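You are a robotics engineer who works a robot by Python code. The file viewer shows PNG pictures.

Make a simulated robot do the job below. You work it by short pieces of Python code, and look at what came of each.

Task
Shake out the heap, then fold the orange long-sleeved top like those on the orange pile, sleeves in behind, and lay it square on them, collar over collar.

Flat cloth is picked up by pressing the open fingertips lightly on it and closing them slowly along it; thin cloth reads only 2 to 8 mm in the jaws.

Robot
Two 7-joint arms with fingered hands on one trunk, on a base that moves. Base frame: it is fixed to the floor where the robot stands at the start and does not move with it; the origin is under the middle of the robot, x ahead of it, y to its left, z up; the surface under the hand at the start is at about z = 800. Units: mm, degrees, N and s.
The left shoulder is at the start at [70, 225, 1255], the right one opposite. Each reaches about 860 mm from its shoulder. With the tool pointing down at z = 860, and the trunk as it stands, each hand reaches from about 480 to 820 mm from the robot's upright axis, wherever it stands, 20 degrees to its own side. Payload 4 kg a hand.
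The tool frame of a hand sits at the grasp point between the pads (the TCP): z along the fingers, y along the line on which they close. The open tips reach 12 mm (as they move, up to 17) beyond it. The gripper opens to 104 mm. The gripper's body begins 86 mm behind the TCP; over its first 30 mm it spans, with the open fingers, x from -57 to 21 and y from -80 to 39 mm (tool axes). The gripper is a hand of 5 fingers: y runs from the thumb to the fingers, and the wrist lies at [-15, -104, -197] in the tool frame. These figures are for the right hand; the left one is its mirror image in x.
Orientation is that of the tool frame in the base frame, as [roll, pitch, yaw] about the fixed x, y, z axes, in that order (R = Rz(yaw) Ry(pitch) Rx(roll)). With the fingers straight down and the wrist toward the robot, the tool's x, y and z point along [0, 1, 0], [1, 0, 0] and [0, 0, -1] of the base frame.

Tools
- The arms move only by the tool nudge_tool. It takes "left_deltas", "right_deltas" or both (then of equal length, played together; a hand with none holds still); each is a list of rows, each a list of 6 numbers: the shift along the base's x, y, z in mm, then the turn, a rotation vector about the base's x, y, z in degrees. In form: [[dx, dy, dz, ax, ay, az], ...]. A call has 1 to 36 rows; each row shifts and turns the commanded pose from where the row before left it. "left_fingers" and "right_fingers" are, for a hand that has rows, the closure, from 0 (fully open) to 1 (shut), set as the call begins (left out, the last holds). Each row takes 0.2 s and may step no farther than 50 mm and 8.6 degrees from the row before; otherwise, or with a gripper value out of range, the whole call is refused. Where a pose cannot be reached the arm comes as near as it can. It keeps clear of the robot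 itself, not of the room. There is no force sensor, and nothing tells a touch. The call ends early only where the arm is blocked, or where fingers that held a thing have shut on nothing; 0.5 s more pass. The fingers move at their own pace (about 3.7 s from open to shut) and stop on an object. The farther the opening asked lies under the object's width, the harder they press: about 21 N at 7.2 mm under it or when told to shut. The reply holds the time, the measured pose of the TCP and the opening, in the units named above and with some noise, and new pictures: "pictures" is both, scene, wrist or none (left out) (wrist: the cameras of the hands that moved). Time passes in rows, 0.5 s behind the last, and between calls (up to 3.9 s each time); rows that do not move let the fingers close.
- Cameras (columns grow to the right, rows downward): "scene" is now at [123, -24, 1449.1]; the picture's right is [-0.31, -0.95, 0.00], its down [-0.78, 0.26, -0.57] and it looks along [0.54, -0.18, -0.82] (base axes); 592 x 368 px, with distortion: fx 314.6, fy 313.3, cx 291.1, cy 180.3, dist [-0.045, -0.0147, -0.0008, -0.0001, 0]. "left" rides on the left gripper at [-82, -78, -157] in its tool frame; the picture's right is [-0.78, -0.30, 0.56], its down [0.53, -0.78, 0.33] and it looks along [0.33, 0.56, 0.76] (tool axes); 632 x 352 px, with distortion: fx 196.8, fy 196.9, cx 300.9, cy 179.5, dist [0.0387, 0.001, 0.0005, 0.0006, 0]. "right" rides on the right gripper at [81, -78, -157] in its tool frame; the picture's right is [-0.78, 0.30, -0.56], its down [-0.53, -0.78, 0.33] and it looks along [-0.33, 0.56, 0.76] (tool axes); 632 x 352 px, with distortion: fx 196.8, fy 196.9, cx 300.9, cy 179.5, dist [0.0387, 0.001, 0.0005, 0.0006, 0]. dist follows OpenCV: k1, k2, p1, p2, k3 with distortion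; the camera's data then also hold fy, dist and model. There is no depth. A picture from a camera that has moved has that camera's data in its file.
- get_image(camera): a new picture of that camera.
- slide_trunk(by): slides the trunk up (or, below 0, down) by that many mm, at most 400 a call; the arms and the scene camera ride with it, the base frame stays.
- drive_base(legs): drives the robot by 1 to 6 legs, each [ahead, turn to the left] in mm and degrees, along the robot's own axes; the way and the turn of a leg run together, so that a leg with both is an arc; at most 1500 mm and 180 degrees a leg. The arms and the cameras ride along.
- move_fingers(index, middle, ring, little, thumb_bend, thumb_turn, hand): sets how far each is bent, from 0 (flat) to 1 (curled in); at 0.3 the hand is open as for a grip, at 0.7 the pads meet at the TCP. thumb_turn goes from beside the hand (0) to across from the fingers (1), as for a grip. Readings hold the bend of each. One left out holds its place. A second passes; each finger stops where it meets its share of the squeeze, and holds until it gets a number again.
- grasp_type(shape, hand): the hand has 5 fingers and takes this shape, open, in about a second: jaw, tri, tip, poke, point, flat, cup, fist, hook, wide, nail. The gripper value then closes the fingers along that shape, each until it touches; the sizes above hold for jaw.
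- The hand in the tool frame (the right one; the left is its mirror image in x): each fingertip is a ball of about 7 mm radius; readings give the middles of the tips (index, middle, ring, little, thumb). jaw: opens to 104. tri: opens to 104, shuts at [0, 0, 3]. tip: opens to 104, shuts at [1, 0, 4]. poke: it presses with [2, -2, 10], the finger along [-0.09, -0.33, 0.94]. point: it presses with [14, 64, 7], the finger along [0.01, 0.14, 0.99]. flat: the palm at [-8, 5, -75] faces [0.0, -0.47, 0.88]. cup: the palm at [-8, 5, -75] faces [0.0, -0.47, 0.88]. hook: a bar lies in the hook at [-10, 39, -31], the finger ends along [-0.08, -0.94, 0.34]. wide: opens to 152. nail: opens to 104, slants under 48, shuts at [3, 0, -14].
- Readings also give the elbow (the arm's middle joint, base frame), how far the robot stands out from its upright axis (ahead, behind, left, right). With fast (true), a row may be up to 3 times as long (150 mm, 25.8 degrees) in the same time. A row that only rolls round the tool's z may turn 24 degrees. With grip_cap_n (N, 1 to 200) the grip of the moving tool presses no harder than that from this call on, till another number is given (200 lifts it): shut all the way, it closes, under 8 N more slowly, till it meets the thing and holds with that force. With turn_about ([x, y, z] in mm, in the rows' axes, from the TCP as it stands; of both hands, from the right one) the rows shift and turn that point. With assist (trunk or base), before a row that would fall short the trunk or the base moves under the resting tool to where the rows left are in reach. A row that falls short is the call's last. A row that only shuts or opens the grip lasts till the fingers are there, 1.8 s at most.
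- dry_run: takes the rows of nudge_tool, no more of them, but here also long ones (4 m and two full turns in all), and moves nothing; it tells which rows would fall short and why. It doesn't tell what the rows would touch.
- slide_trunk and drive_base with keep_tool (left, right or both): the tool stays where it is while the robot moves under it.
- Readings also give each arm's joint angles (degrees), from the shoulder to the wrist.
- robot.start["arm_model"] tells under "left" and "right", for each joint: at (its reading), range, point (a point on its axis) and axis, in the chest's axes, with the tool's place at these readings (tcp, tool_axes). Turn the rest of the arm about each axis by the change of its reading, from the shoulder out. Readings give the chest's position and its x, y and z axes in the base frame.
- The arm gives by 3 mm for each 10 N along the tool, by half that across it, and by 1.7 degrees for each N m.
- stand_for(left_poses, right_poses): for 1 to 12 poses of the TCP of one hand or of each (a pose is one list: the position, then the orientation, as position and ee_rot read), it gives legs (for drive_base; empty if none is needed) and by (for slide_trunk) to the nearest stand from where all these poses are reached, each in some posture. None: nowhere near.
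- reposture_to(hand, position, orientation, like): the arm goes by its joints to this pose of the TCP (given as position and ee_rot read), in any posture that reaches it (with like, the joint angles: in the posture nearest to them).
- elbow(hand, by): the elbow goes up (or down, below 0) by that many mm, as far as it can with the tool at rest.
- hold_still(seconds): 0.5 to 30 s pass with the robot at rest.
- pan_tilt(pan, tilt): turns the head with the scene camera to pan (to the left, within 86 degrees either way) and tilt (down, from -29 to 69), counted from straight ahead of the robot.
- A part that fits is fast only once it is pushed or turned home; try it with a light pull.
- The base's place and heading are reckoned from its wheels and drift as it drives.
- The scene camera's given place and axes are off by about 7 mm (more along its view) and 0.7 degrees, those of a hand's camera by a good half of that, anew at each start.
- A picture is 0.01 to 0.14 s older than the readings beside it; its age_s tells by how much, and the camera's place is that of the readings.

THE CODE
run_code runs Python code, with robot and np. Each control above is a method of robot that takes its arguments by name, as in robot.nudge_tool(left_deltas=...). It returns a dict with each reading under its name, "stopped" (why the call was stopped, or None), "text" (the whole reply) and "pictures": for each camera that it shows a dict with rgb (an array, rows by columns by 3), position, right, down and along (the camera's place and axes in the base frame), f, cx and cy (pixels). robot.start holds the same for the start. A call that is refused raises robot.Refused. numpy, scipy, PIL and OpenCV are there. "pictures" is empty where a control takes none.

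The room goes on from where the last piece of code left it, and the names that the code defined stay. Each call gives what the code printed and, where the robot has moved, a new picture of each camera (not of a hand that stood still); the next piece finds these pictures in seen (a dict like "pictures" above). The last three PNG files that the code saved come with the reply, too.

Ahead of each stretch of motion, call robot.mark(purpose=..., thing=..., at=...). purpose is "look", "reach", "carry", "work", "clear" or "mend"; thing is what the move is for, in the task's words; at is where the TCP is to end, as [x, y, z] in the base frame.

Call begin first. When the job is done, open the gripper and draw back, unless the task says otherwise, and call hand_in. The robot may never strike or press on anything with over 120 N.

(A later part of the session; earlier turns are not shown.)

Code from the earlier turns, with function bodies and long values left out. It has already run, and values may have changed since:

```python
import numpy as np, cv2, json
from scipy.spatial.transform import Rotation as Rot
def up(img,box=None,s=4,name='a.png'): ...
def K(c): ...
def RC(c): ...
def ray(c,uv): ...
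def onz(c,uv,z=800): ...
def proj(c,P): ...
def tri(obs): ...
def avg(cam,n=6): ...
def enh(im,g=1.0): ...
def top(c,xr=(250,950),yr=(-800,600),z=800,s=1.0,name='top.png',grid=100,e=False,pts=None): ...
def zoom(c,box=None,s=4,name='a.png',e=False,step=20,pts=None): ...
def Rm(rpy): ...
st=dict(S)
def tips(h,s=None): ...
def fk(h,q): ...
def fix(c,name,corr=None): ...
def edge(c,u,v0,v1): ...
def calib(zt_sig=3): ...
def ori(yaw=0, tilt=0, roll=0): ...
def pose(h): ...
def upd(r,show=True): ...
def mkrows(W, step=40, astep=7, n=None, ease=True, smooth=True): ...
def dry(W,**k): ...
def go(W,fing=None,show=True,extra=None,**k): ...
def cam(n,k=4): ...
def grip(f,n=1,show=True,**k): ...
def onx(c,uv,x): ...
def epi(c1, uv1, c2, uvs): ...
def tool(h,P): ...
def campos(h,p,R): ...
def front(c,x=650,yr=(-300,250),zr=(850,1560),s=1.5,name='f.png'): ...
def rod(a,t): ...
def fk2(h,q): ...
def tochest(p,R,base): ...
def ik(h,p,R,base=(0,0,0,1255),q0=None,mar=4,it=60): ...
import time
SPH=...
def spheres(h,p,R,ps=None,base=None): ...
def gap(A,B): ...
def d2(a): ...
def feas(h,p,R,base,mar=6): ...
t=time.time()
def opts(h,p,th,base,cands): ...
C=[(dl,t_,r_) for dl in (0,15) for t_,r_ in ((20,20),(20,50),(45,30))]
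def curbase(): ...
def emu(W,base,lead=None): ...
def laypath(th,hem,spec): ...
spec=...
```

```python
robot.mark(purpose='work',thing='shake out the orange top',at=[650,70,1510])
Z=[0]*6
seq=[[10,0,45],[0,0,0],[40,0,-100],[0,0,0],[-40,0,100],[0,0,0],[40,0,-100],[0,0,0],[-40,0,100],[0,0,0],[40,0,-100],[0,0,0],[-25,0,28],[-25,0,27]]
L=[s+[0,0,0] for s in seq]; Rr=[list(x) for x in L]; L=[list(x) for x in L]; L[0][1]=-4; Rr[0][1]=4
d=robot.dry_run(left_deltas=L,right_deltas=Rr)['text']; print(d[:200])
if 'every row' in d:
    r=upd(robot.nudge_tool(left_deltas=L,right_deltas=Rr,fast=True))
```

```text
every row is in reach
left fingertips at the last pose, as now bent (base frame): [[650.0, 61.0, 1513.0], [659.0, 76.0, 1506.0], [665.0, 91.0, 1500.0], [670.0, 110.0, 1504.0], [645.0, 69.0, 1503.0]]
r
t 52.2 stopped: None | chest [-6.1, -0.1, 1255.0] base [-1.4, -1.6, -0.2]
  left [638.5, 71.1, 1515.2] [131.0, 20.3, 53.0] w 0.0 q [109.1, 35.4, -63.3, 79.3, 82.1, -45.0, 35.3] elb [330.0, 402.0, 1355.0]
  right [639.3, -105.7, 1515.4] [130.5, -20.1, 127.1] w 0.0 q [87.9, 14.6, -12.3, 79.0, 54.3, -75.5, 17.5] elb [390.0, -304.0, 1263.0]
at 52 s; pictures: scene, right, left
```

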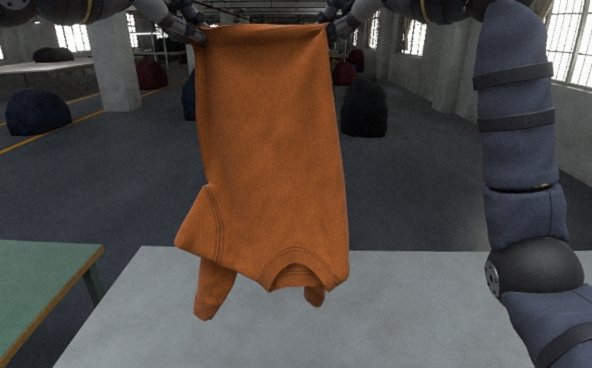

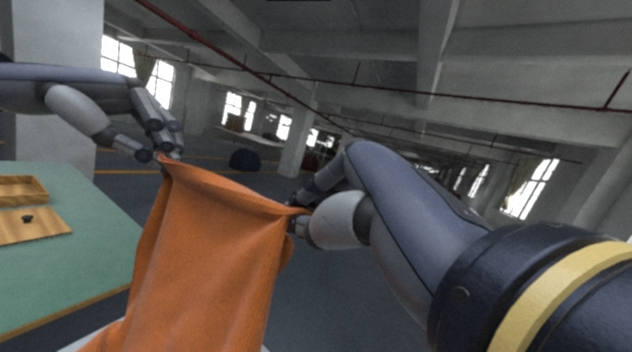

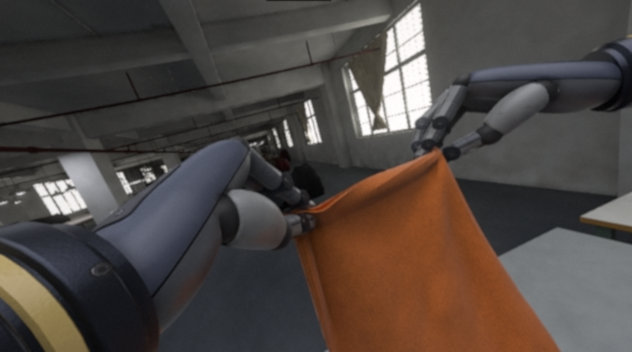

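```python
robot.mark(purpose='look',thing='table in front of the robot',at=st['left_position'])
r=upd(robot.pan_tilt(pan=0,tilt=62))
s7=cam('scene',6); zoom(s7,None,2.2,'a.png',e=True)
print(s7['position'],st['stands out'])
```

```text
t 54.1 stopped: None | chest [0.7, -0.0, 1254.9] base [1.7, 2.6, -0.1]
  left [650.1, 70.9, 1509.7] [131.3, 20.5, 53.1] w 0.0 q [108.9, 35.3, -63.3, 79.1, 82.3, -44.8, 35.0] elb [332.0, 401.0, 1354.0]
  right [650.4, -105.5, 1510.2] [130.8, -20.4, 127.2] w 0.0 q [87.8, 14.5, -12.2, 78.8, 54.4, -75.4, 17.3] elb [391.0, -304.0, 1262.0]
[1.21582988e+02 9.29504055e-01 1.43501697e+03] [680.0, 270.0, 480.0, 370.0]
at 56 s; pictures: scene, right, left, a.png
```

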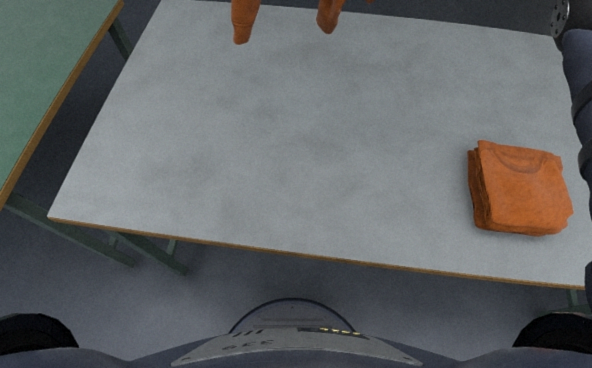

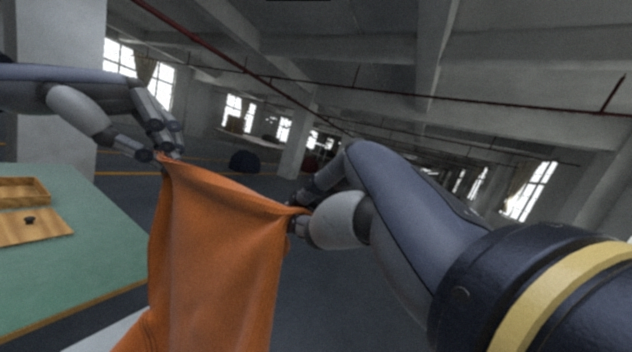

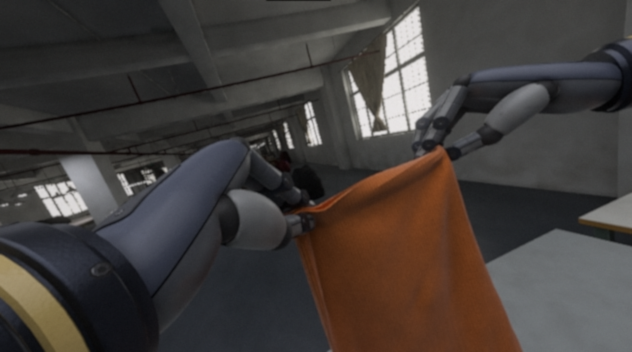

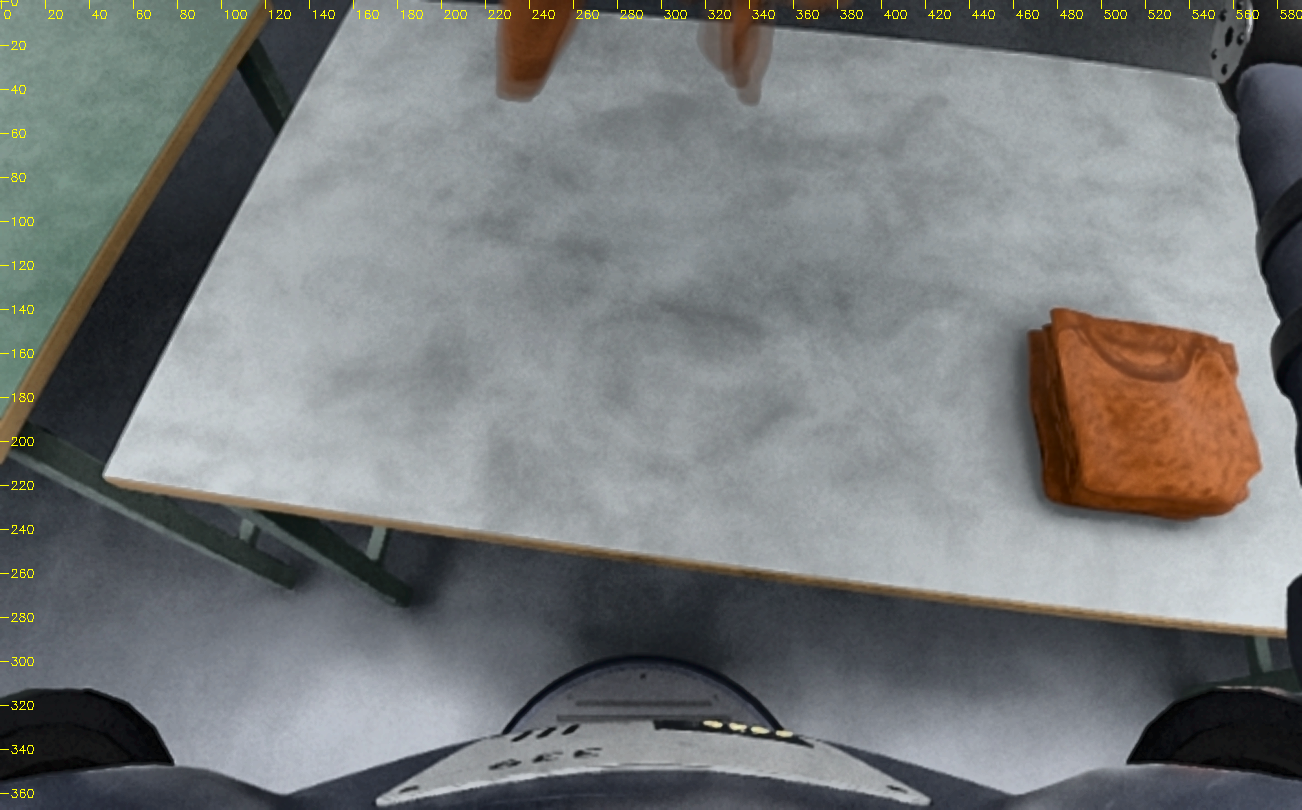

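```python
robot.mark(purpose='carry',thing='orange top, to lay it face down on the table',at=[750,71,1510])
r=upd(robot.drive_base(legs=[[100,0]]))
TH=-55; HEM=(500,175)
spec=[(490,580,12,(8,50,-15),(8,45,35)),(460,420,6,(12,45,-15),(10,40,40)),(305,225,0,(10,40,-15),(12,35,45)),(135,75,0,(5,35,-20),(18,30,48)),(0,32,0,(0,35,-20),(22,30,50))]
W=laypath(TH,HEM,spec)
for a,b in zip(W['left'],W['right']): print(a[0].round(0),b[0].round(0))
r=dry(W,step=35)
```

```text
t 57.6 stopped: None | chest [105.4, 0.2, 1254.8] base [98.8, -0.1, -0.0]
  left [757.4, 69.9, 1505.0] [131.6, 20.8, 53.1] w 0.0 q [108.8, 35.2, -63.3, 79.0, 82.4, -44.8, 34.9] elb [431.0, 400.0, 1354.0]
  right [757.5, -106.3, 1505.5] [131.2, -20.7, 127.0] w 0.0 q [87.8, 14.5, -12.3, 78.7, 54.4, -75.4, 17.3] elb [489.0, -304.0, 1262.0]
[ 873. -139. 1380.] [ 749. -272. 1380.]
[ 863. -121. 1220.] [ 725. -240. 1220.]
[ 7.800e+02 -1.000e+00  1.025e+03] [ 631. -106. 1025.]
[682. 138. 875.] [533.  33. 875.]
[605. 248. 832.] [456. 144. 832.]
32 rows: every row is in reach
left fingertips at the last pose, as now bent (base frame): [[591.0, 240.0, 837.0], [607.0, 249.0, 831.0], [620.0, 259.0, 827.0], [635.0, 271.0, 835.0], [592.0, 250.0, 829.0]]
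right fingertips at the last pose, as now bent (base frame): [[455.0, 149.0, 840.0], [452.0, 136.0, 828.0], [447.0, 125.0, 817.0], [439.0, 105.0, 815.0], [444.0, 149.0, 829.0]]
at 58 s; pictures: scene, right, left
```

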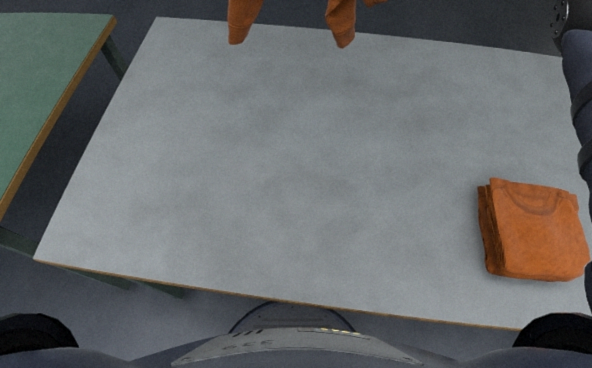

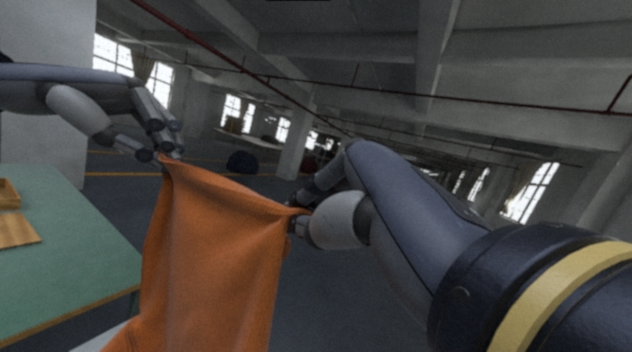

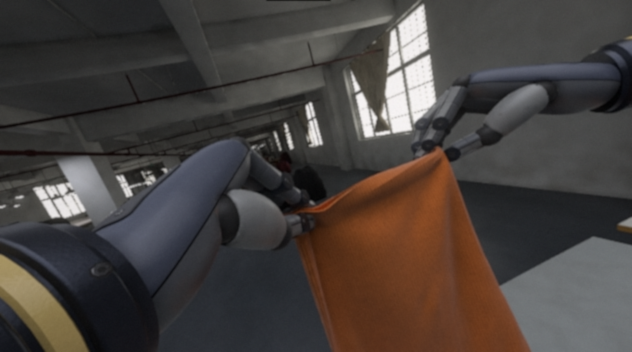

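```python
upd(robot.hold_still(seconds=0.5))
def sep(W,**k):
    rows=mkrows(W,**k); a=pose('left')[0]+np.cumsum(rows['left'][:,:3],0); b=pose('right')[0]+np.cumsum(rows['right'][:,:3],0); return np.linalg.norm(a-b,axis=1).round(0)
W1={h:W[h][:2] for h in W}; print(sep(W1,step=26))
r=dry(W1,step=26)
if 'every row' in r['text'] and sep(W1,step=26).max()<186:
    robot.mark(purpose='carry',thing='orange top, to lay it face down on the table',at=[605,248,832])
    r=go(W1,step=26)
    s8=cam('scene',2); zoom(s8,(200,0,500,200),4,'a.png',e=True)
```

```text
t 62.7 stopped: None | chest [98.7, 0.3, 1254.9] base [98.4, -0.1, -0.0]
  left [748.8, 70.0, 1508.7] [131.3, 20.6, 53.0] w 0.0 q [108.8, 35.3, -63.3, 79.1, 82.2, -44.7, 35.0] elb [431.0, 401.0, 1354.0]
  right [748.9, -105.8, 1509.1] [130.8, -20.4, 127.1] w 0.0 q [87.6, 14.5, -12.3, 78.9, 54.4, -75.3, 17.3] elb [489.0, -304.0, 1261.0]
[174. 171. 169. 169. 170. 172. 174. 177. 179. 181. 182. 182. 183. 183.
 184. 184. 184. 183. 182.]
19 rows: every row is in reach
left fingertips at the last pose, as now bent (base frame): [[862.0, -131.0, 1221.0], [874.0, -117.0, 1217.0], [883.0, -103.0, 1214.0], [891.0, -86.0, 1222.0], [860.0, -121.0, 1213.0]]
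right fingertips at the last pose, as now bent (base frame): [[733.0, -237.0, 1224.0], [729.0, -251.0, 1215.0], [721.0, -263.0, 1206.0], [710.0, -281.0, 1208.0], [724.0, -237.0, 1212.0]]
t 67.5 stopped: None | chest [98.7, -0.0, 1255.2] base [98.4, -0.1, -0.0]
  left [863.3, -121.3, 1219.8] [134.0, 10.5, 42.4] w 0.0 q [86.1, 7.4, -75.7, 51.2, 101.1, -16.5, -12.2] elb [498.0, 248.0, 1238.0]
  right [725.5, -240.7, 1220.2] [132.7, -29.4, 79.4] w 0.0 q [34.8, 25.4, -13.2, 123.6, -1.6, -72.8, 58.5] elb [355.1, -362.0, 1020.0]
at 68 s; pictures: scene, right, left, a.png
```

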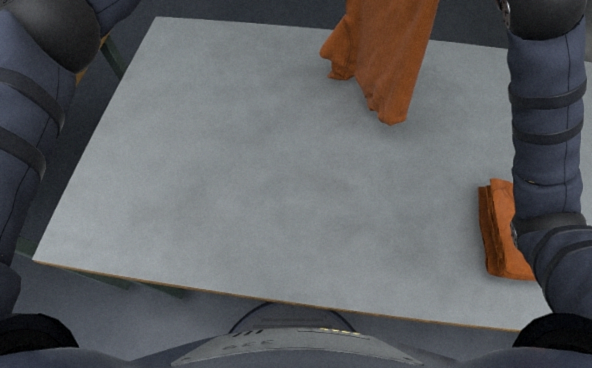

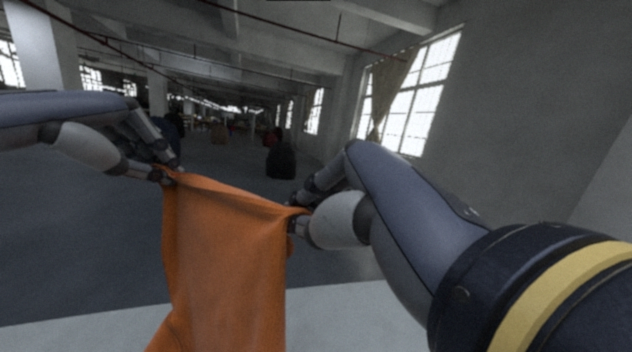

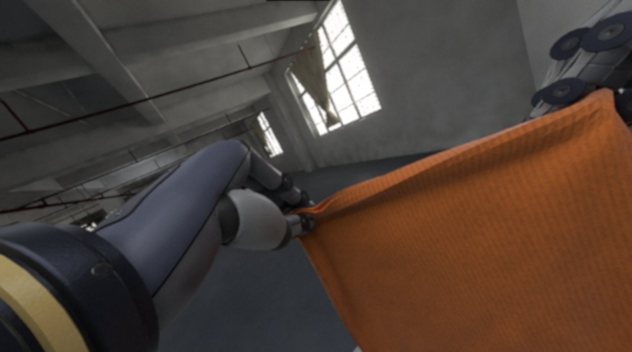

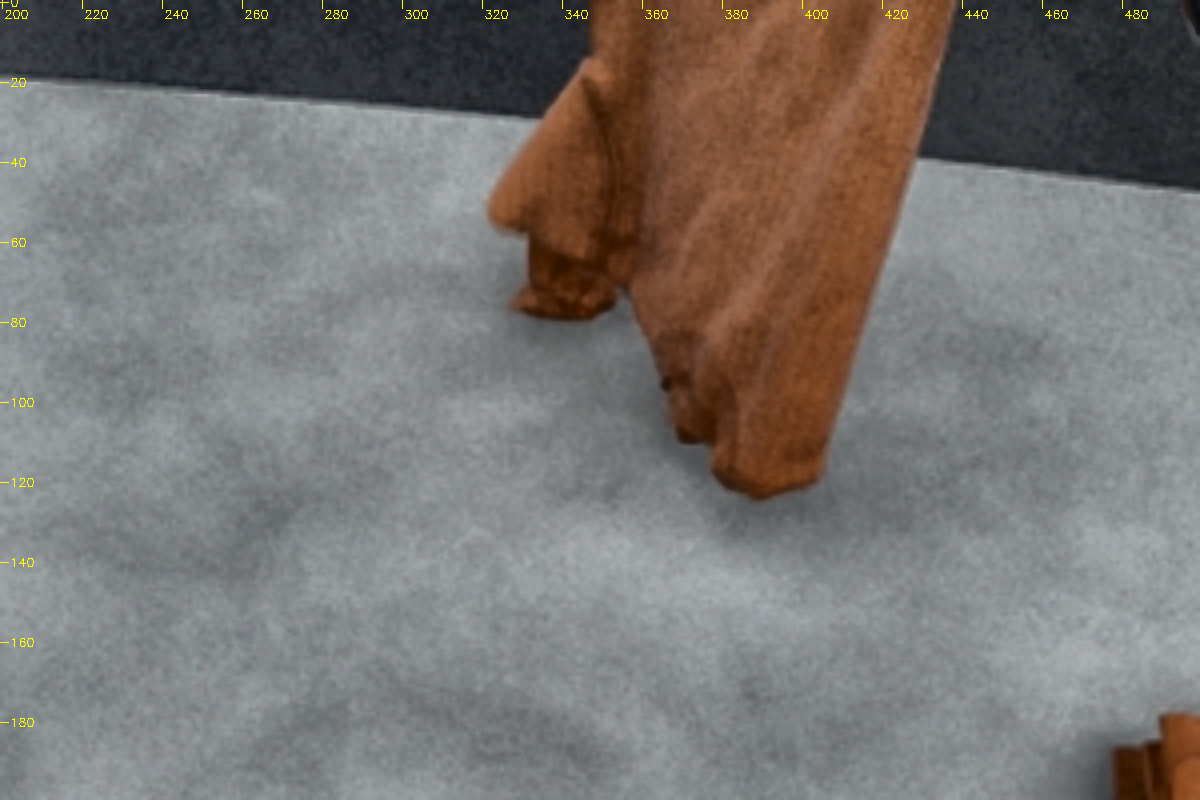

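```python
print(onz(s8,[(389,124),(371,110),(340,79)],803).round(0))
spec=[(385,365,3,(11,42,-15),(10,38,42)),(270,235,0,(10,40,-15),(12,35,45)),(130,90,0,(5,35,-20),(18,30,48)),(0,33,0,(0,35,-20),(22,30,50))]
W=laypath(TH,HEM,spec); print(sep(W,step=30))
r=dry(W,step=30)
if 'every row' in r['text'] and sep(W,step=30).max()<186:
    r=go(W,step=30)
    s9=cam('scene',4); top(s9,(330,1000),(-450,400),z=805,s=1.5,grid=50,e=True)
```

```text
[[ 708. -243.  803.]
 [ 754. -203.  803.]
 [ 863. -131.  803.]]
[182. 182. 182. 182. 182. 182. 182. 182. 182. 182. 182. 182. 182. 182.
 182. 182. 182. 182. 182. 182. 182. 182. 182.]
23 rows: every row is in reach
left fingertips at the last pose, as now bent (base frame): [[600.0, 241.0, 835.0], [616.0, 249.0, 828.0], [628.0, 259.0, 825.0], [643.0, 271.0, 832.0], [601.0, 251.0, 827.0]]
right fingertips at the last pose, as now bent (base frame): [[463.0, 148.0, 837.0], [461.0, 136.0, 826.0], [455.0, 125.0, 814.0], [448.0, 105.0, 812.0], [453.0, 149.0, 826.0]]
t 74.8 stopped: None | chest [98.4, 0.6, 1254.5] base [98.4, -0.1, -0.0]
  left [604.3, 249.3, 833.0] [143.2, 16.6, 23.3] w 0.0 q [23.7, 46.6, -38.8, 64.1, 138.8, -63.4, -89.5] elb [278.0, 456.0, 1045.0]
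  right [455.3, 144.9, 833.2] [138.3, -41.7, 87.3] w 0.0 q [-6.4, -1.5, -69.2, 86.2, -89.4, -64.2, 133.4] elb [138.0, -197.0, 926.0]
at 75 s; pictures: scene, right, left, top.png
```

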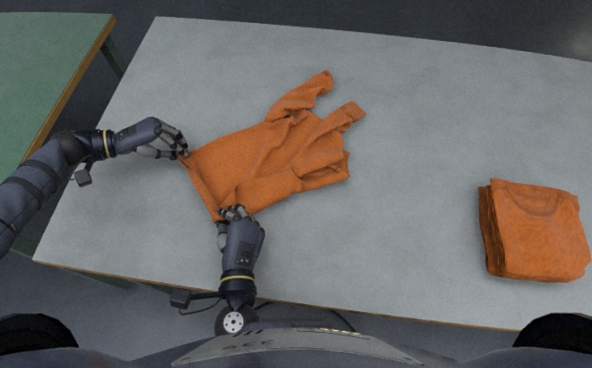

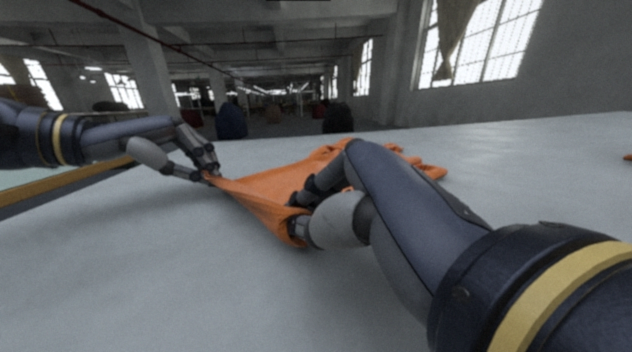

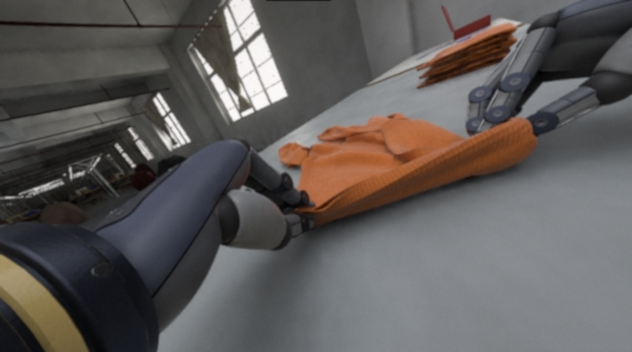

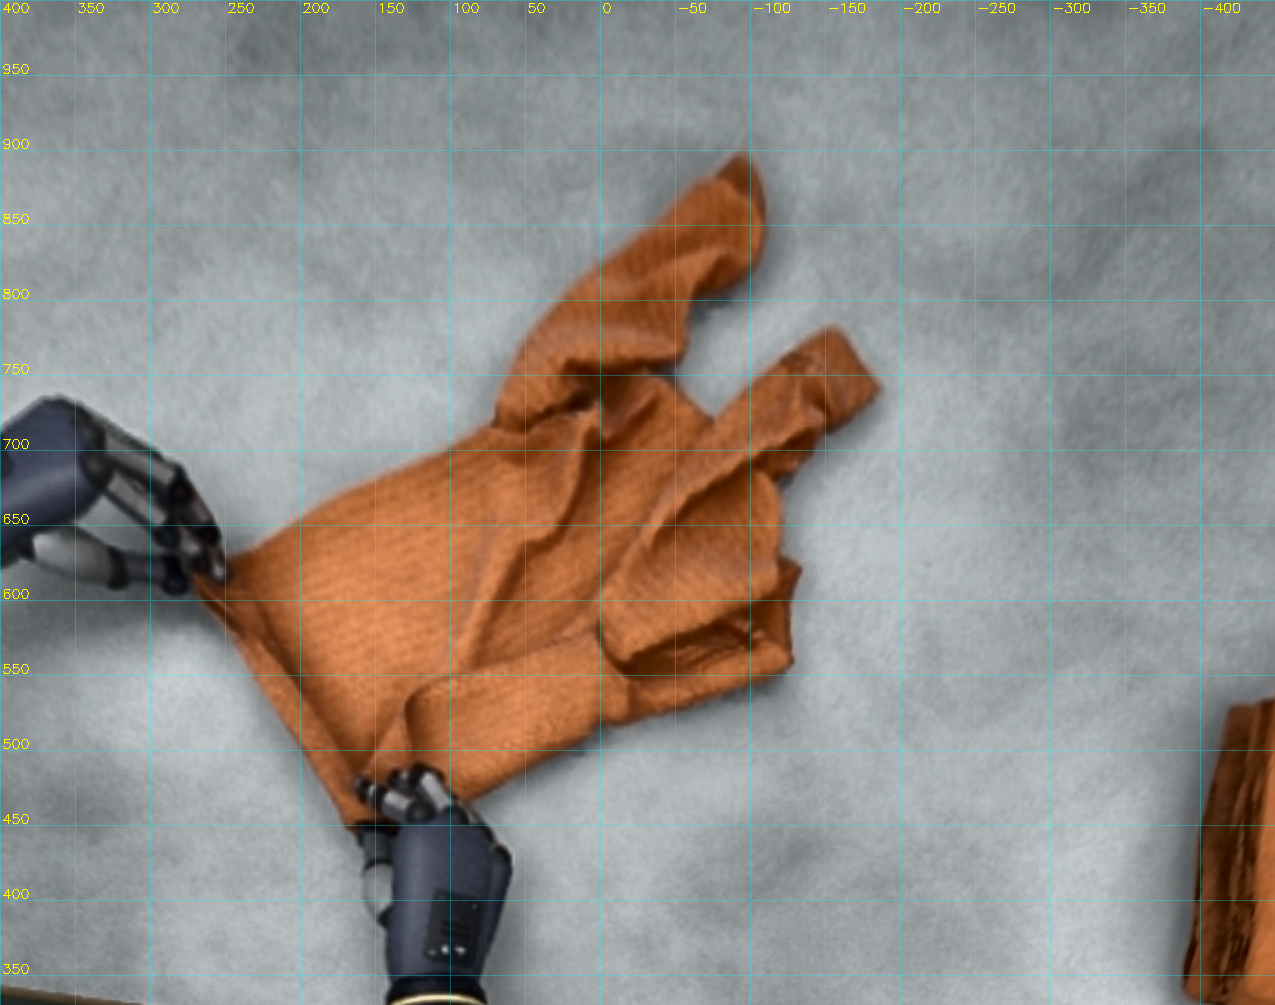

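```python
s9=cam('scene',12); l9=cam('left',6); r9=cam('right',6)
zoom(s9,(225,60,385,230),7,'a.png',e=True,step=10); zoom(l9,(265,95,560,240),4.6,'b.png',e=True); zoom(r9,(190,125,470,260),4.6,'c.png',e=True)
```

```text
at 75 s; pictures: a.png, b.png, c.png
```

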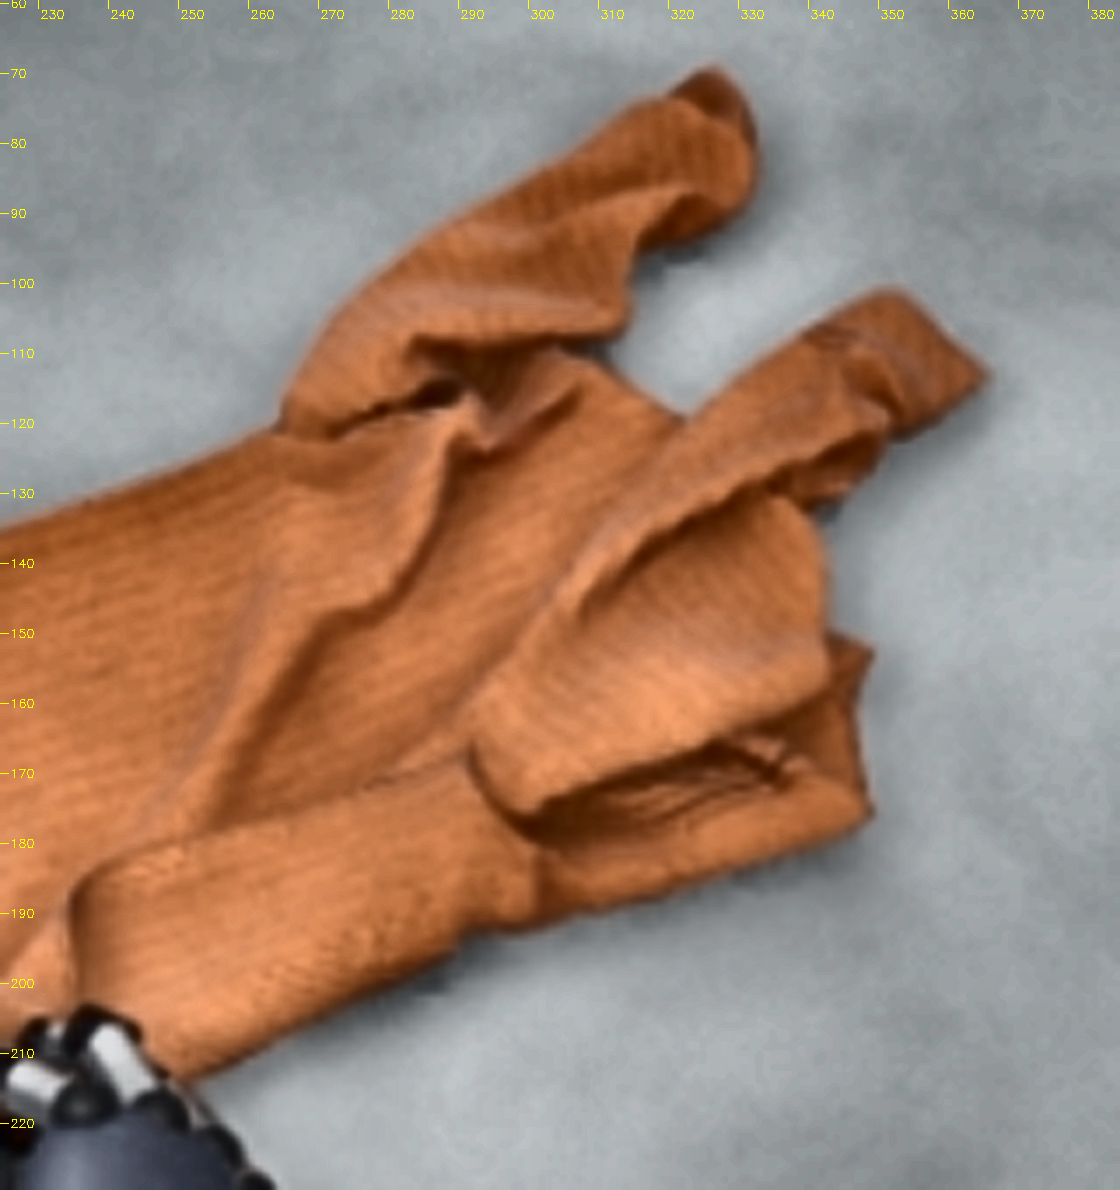

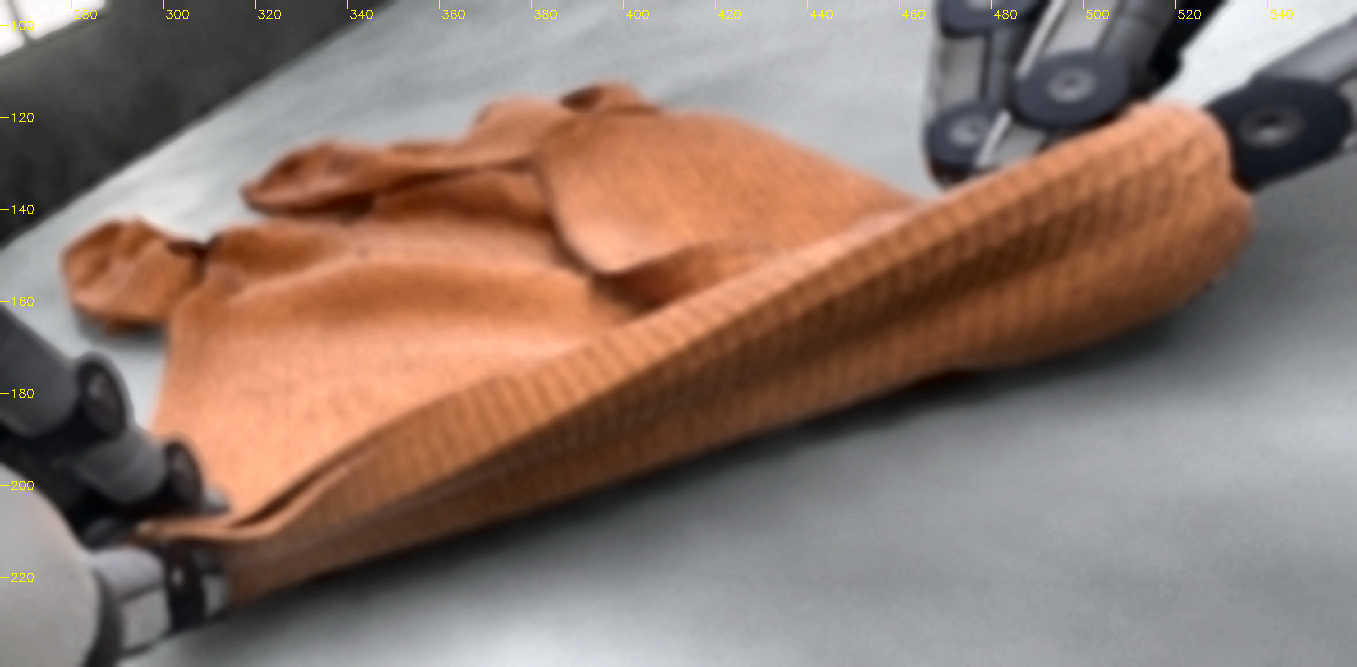

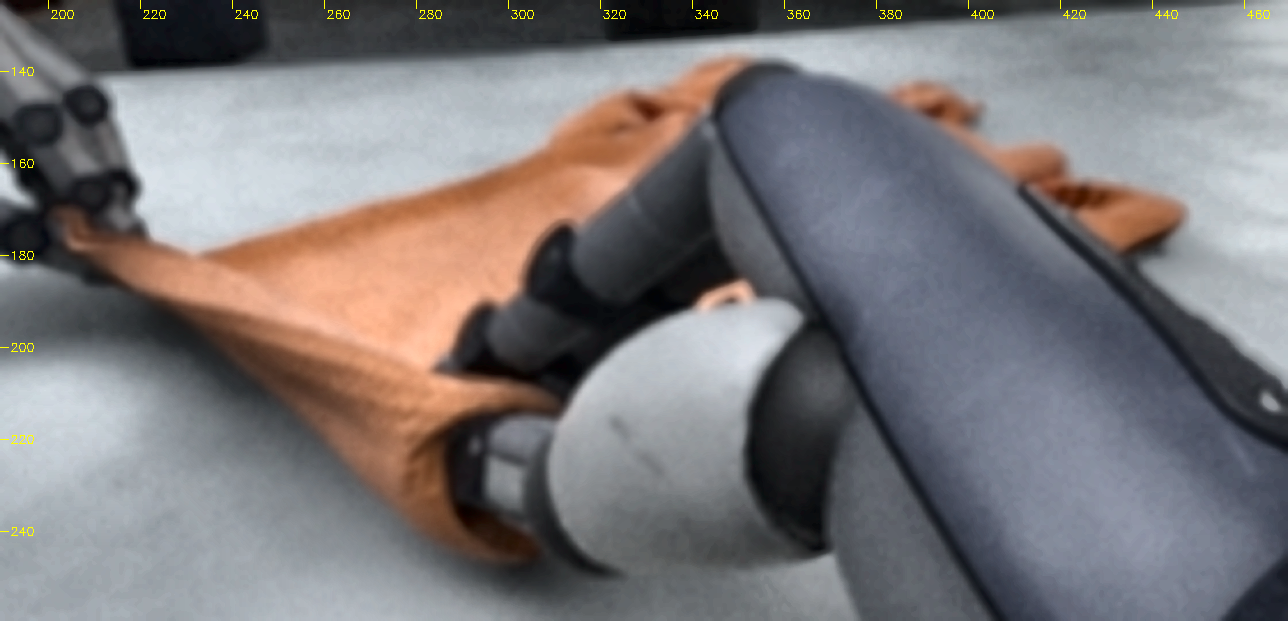

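```python
p,R=pose('right')
W={'right':[(p-32*R[:,2]+[0,8,4],R),(p+[-10,-30,110],ori(-15,20,35)),((560,-150,980),ori(0,10,10))]}
r=dry(W,step=32)
if 'every row' in r['text']:
    robot.mark(purpose='clear',thing='hem of the orange top',at=[560,-150,980])
    grip({'right':0.68},show=False)
    r=go(W,{'right':0.6},step=32)
    s10=cam('scene',8); top(s10,(330,1000),(-450,400),z=805,s=1.5,grid=50,e=True)
    r10=cam('right',6)
```

```text
15 rows: right hand would fall short: row 5, 6, 7, 8 (row 5: the arm would meet the robot's body; short by 7.0 mm and 2.0 degrees; another posture of the arm reaches the last pose; with assist the robot looks for a place from which the rows are in reach)
right fingertips at the last pose, as now bent (base frame): [[566.0, -144.0, 977.0], [565.0, -161.0, 975.0], [560.0, -177.0, 974.0], [562.0, -195.0, 984.0], [553.0, -151.0, 974.0]]
at 75 s; pictures: scene
```

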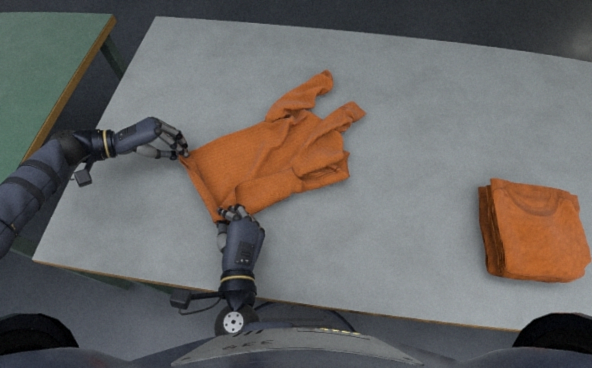

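```python
p,R=pose('right')
W={'right':[(p-26*R[:,2]+[0,4,6],R),(p+[25,-25,85],ori(-15,18,38)),((620,-40,950),ori(-20,12,15)),((760,-165,890),ori(-45,8,0))]}
r=dry(W,step=36)
if 'every row' in r['text']:
    robot.mark(purpose='clear',thing='hem of the orange top',at=(p+[25,-25,85]).tolist())
    grip({'right':0.68},show=False)
    rows=mkrows(W,step=36)['right']
    upd(robot.nudge_tool(right_deltas=rows[:6].tolist()),False)
    robot.mark(purpose='reach',thing='cuff of the near sleeve',at=[762,-168,812])
    r=upd(robot.nudge_tool(right_deltas=rows[6:].tolist(),right_fingers=0.5))
    s10=cam('scene',8); top(s10,(330,1000),(-450,400),z=805,s=1.5,grid=50,e=True)
    r10=cam('right',6); top(r10,(600,950),(-260,100),z=805,s=3,grid=50,e=True,name='a.png')
```

```text
17 rows: every row is in reach
right fingertips at the last pose, as now bent (base frame): [[769.0, -165.0, 886.0], [756.0, -177.0, 887.0], [741.0, -184.0, 889.0], [730.0, -197.0, 902.0], [754.0, -161.0, 885.0]]
t 80.5 stopped: None | chest [98.5, 0.6, 1255.2] base [98.4, -0.1, -0.0]
  left [604.8, 249.0, 833.0] [143.2, 16.6, 23.3] w 0.0 q [23.8, 46.4, -38.9, 63.9, 138.7, -63.5, -89.5] elb [278.9, 456.0, 1045.0]
  right [760.4, -165.3, 889.7] [172.0, 0.0, 45.0] w 51.7 q [41.9, 6.4, -38.8, 71.9, -14.4, -91.7, 73.9] elb [400.0, -250.0, 1021.0]
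at 80 s; pictures: scene, right, top.png, a.png
```

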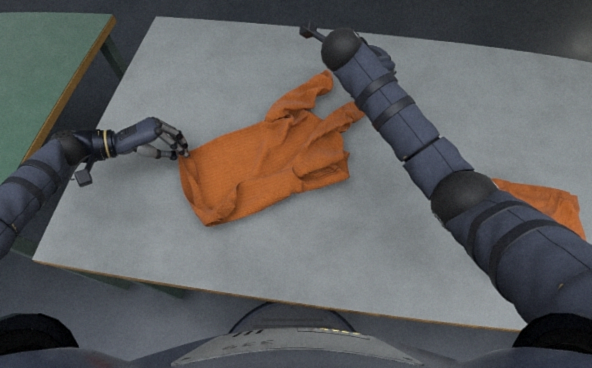

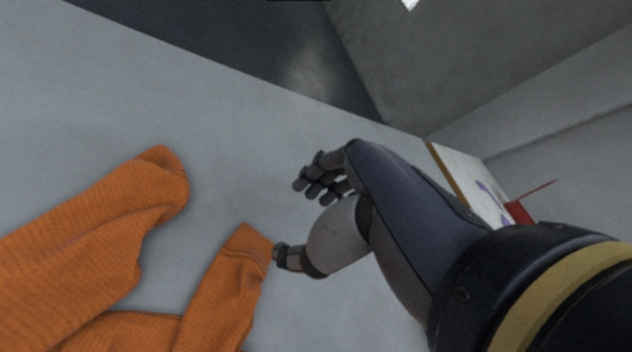

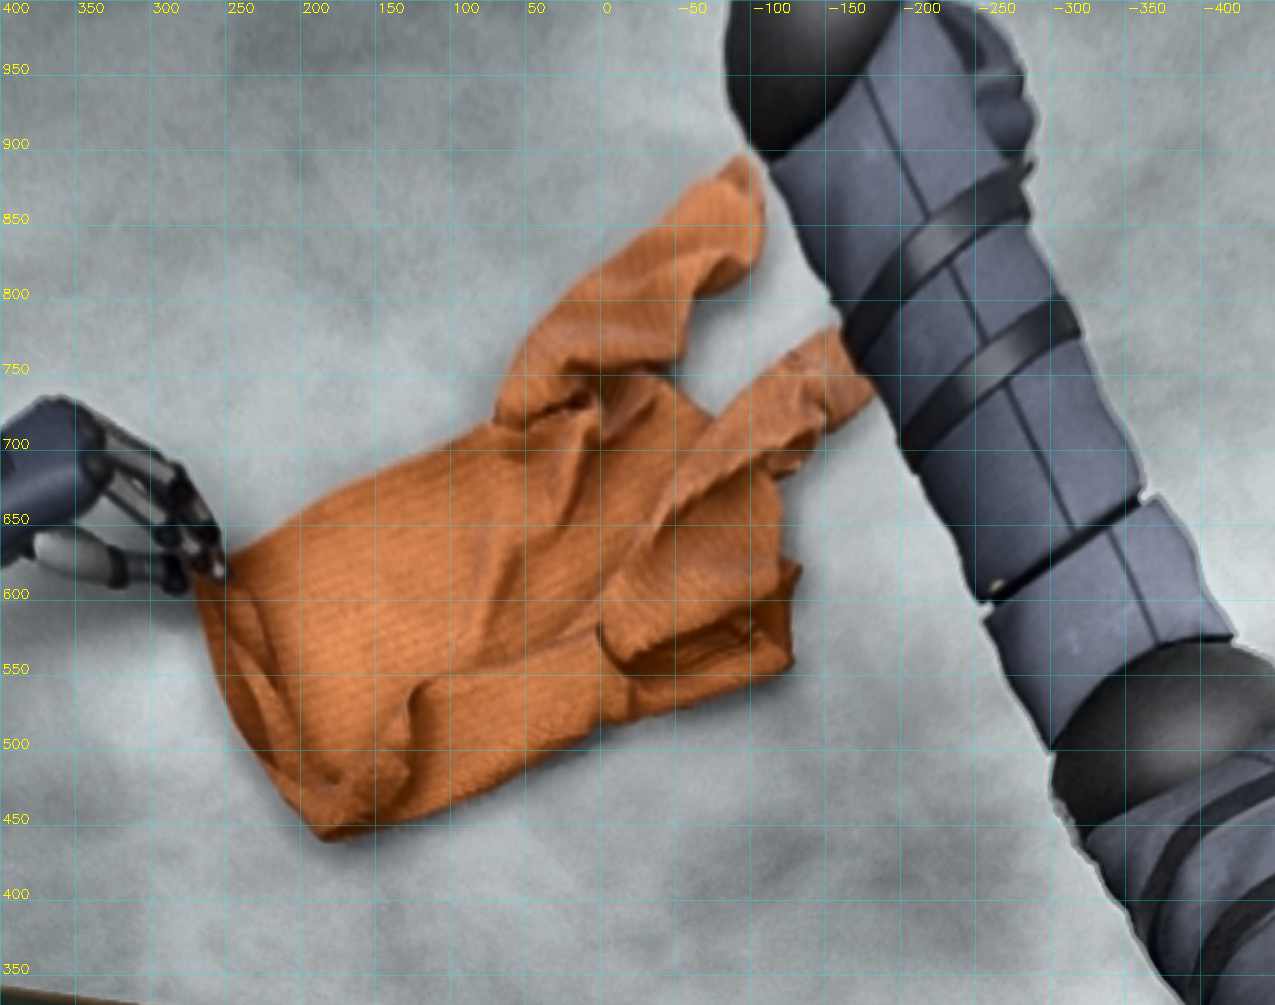

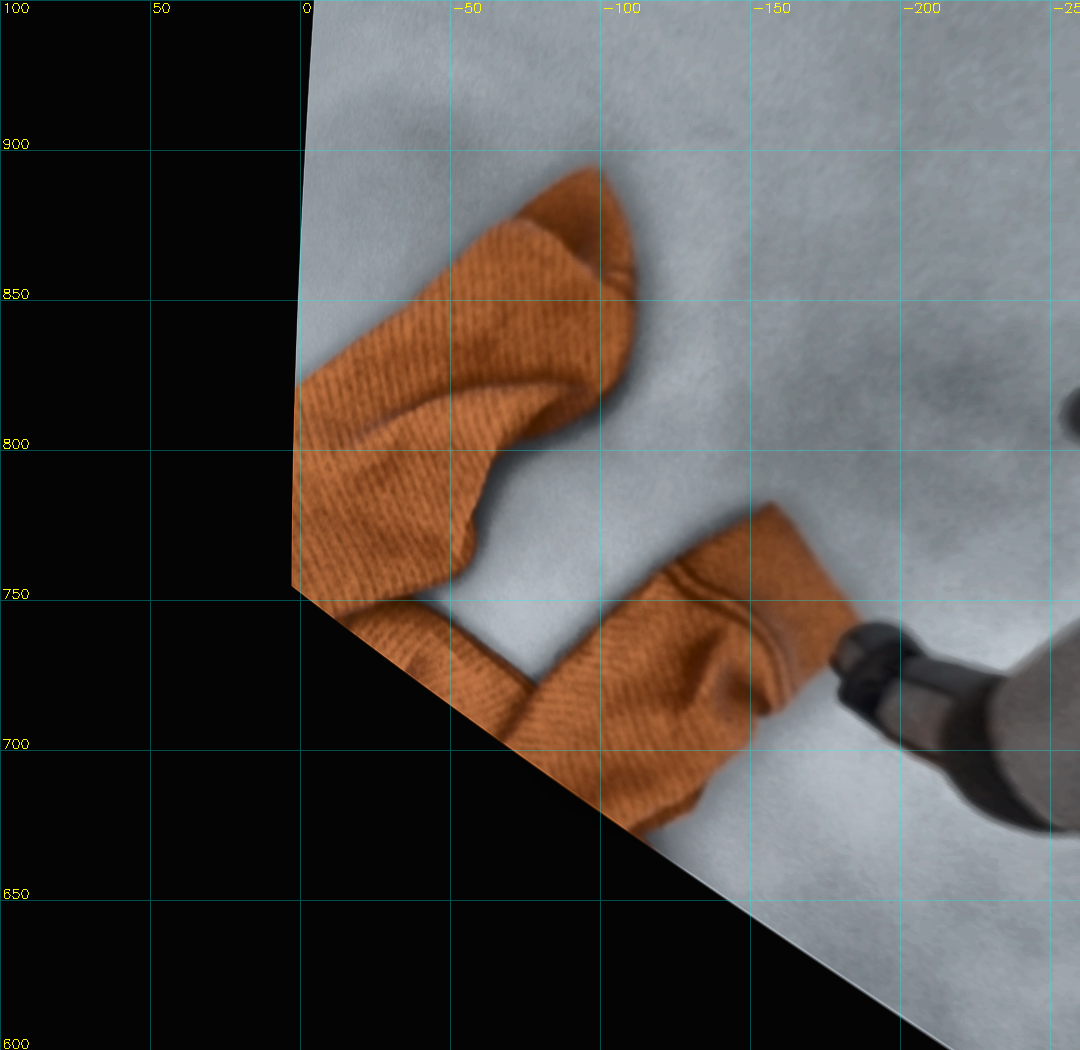

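```python
RC_=ori(-50,0,0)
W={'right':[((757,-164,840),RC_),((757,-164,812),RC_)]}
r=dry(W,step=25)
if 'every row' in r['text']:
    r=go(W,step=25); print(st['right_fingertips'])
    r=grip({'right':1.0}); print(st['right_fingertips'])
    robot.mark(purpose='work',thing='fold the near sleeve in over the back',at=[560,120,830])
    r=go({'right':[((752,-150,850),ori(-48,3,0)),((735,-90,915),ori(-42,5,0))]},step=28); print(st['right_fingertips'])
    c=cam('right',3); zoom(c,(160,130,400,352),4,'a.png',e=True)
```

```text
5 rows: every row is in reach
right fingertips at the last pose, as now bent (base frame): [[783.0, -186.0, 808.0], [770.0, -197.0, 809.0], [757.0, -207.0, 813.0], [747.0, -218.0, 825.0], [735.0, -138.0, 809.0]]
t 81.8 stopped: None | chest [98.2, 0.5, 1255.3] base [98.4, -0.1, -0.0]
  left [604.5, 249.0, 833.3] [143.2, 16.6, 23.2] w 0.0 q [23.8, 46.5, -38.9, 63.9, 138.7, -63.5, -89.5] elb [278.9, 456.0, 1045.0]
  right [757.3, -163.4, 812.9] [179.8, 0.1, 39.8] w 51.8 q [41.5, 2.3, -35.1, 56.8, -12.5, -83.9, 78.8] elb [399.0, -227.0, 1019.0]
[[6.2, 32.2, 4.1], [-10.8, 33.5, 4.3], [-28.0, 32.8, 0.1], [-42.7, 35.0, -12.2], [0.1, -33.7, 3.1]]
t 84.4 stopped: None | chest [98.0, 0.6, 1255.2] base [98.4, -0.1, -0.0]
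  left [604.4, 249.0, 833.3] [143.2, 16.6, 23.2] w 0.0 q [23.8, 46.4, -38.9, 63.9, 138.7, -63.5, -89.5] elb [279.0, 455.0, 1045.0]
  right [756.8, -163.6, 813.5] [179.8, 0.1, 39.8] w 0.0 q [41.4, 2.4, -35.1, 57.1, -12.4, -84.0, 78.8] elb [399.0, -228.0, 1019.0]
[[6.5, 2.2, 3.5], [-11.0, 2.6, 4.1], [-28.5, 0.4, 0.2], [-43.4, 2.0, -13.0], [-1.4, -10.9, 2.9]]
t 86.5 stopped: None | chest [98.5, 0.3, 1254.4] base [98.4, -0.1, -0.0]
  left [604.7, 248.8, 833.2] [143.2, 16.6, 23.3] w 0.0 q [23.8, 46.5, -38.8, 64.1, 138.7, -63.4, -89.4] elb [279.0, 456.0, 1045.0]
  right [734.8, -90.3, 913.9] [175.0, 0.0, 48.3] w 0.0 q [42.6, 0.0, -40.6, 75.3, -14.6, -98.9, 72.7] elb [403.0, -212.0, 1022.0]
[[4.8, 3.5, 3.7], [-11.0, 2.6, 4.1], [-28.5, 0.4, 0.2], [-43.2, 0.5, -13.4], [-1.4, -10.9, 2.9]]
at 87 s; pictures: scene, right, a.png
```

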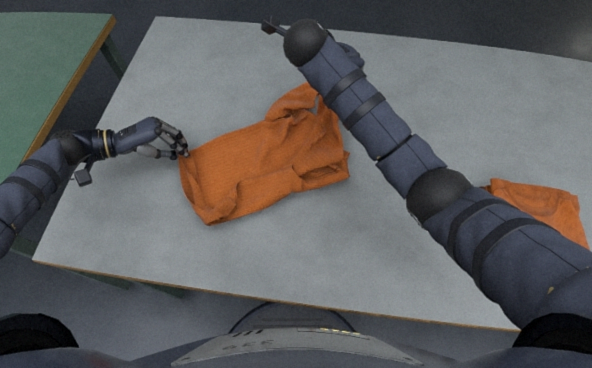

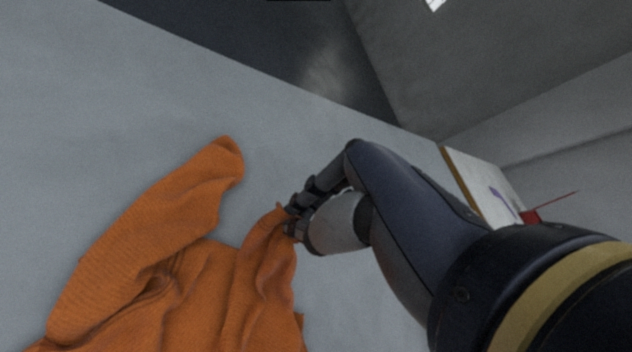

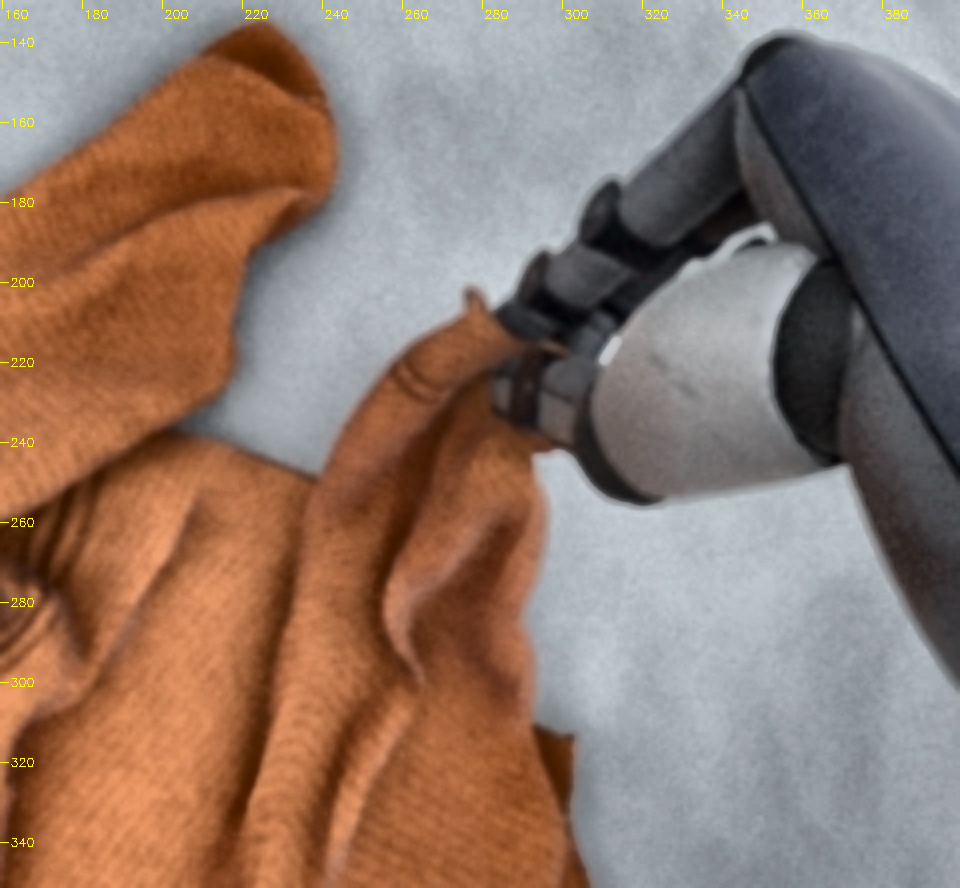

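```python
W={'right':[((700,10,960),ori(-35,5,5)),((625,105,935),ori(-25,5,10))]}
r=dry(W,step=30)
if 'every row' in r['text']:
    r=go(W,step=30)
    s11=cam('scene',4); l11=cam('left',4); zoom(s11,(160,50,400,240),5,'a.png',e=True); zoom(l11,(270,20,560,250),4,'b.png',e=True)
```

```text
10 rows: every row is in reach
right fingertips at the last pose, as now bent (base frame): [[631.0, 108.0, 932.0], [624.0, 94.0, 929.0], [614.0, 79.0, 930.0], [607.0, 64.0, 940.0], [617.0, 108.0, 931.0]]
t 89.2 stopped: None | chest [98.5, 0.4, 1254.4] base [98.4, -0.1, -0.0]
  left [604.8, 248.8, 833.2] [143.2, 16.6, 23.3] w 0.0 q [23.8, 46.5, -38.8, 64.1, 138.7, -63.4, -89.4] elb [279.0, 456.0, 1045.0]
  right [625.3, 105.0, 934.8] [174.8, -10.2, 65.9] w 0.0 q [58.5, -1.9, -80.7, 88.0, 14.1, -101.1, 105.4] elb [450.0, -195.0, 1085.0]
at 89 s; pictures: scene, right, a.png, b.png
```

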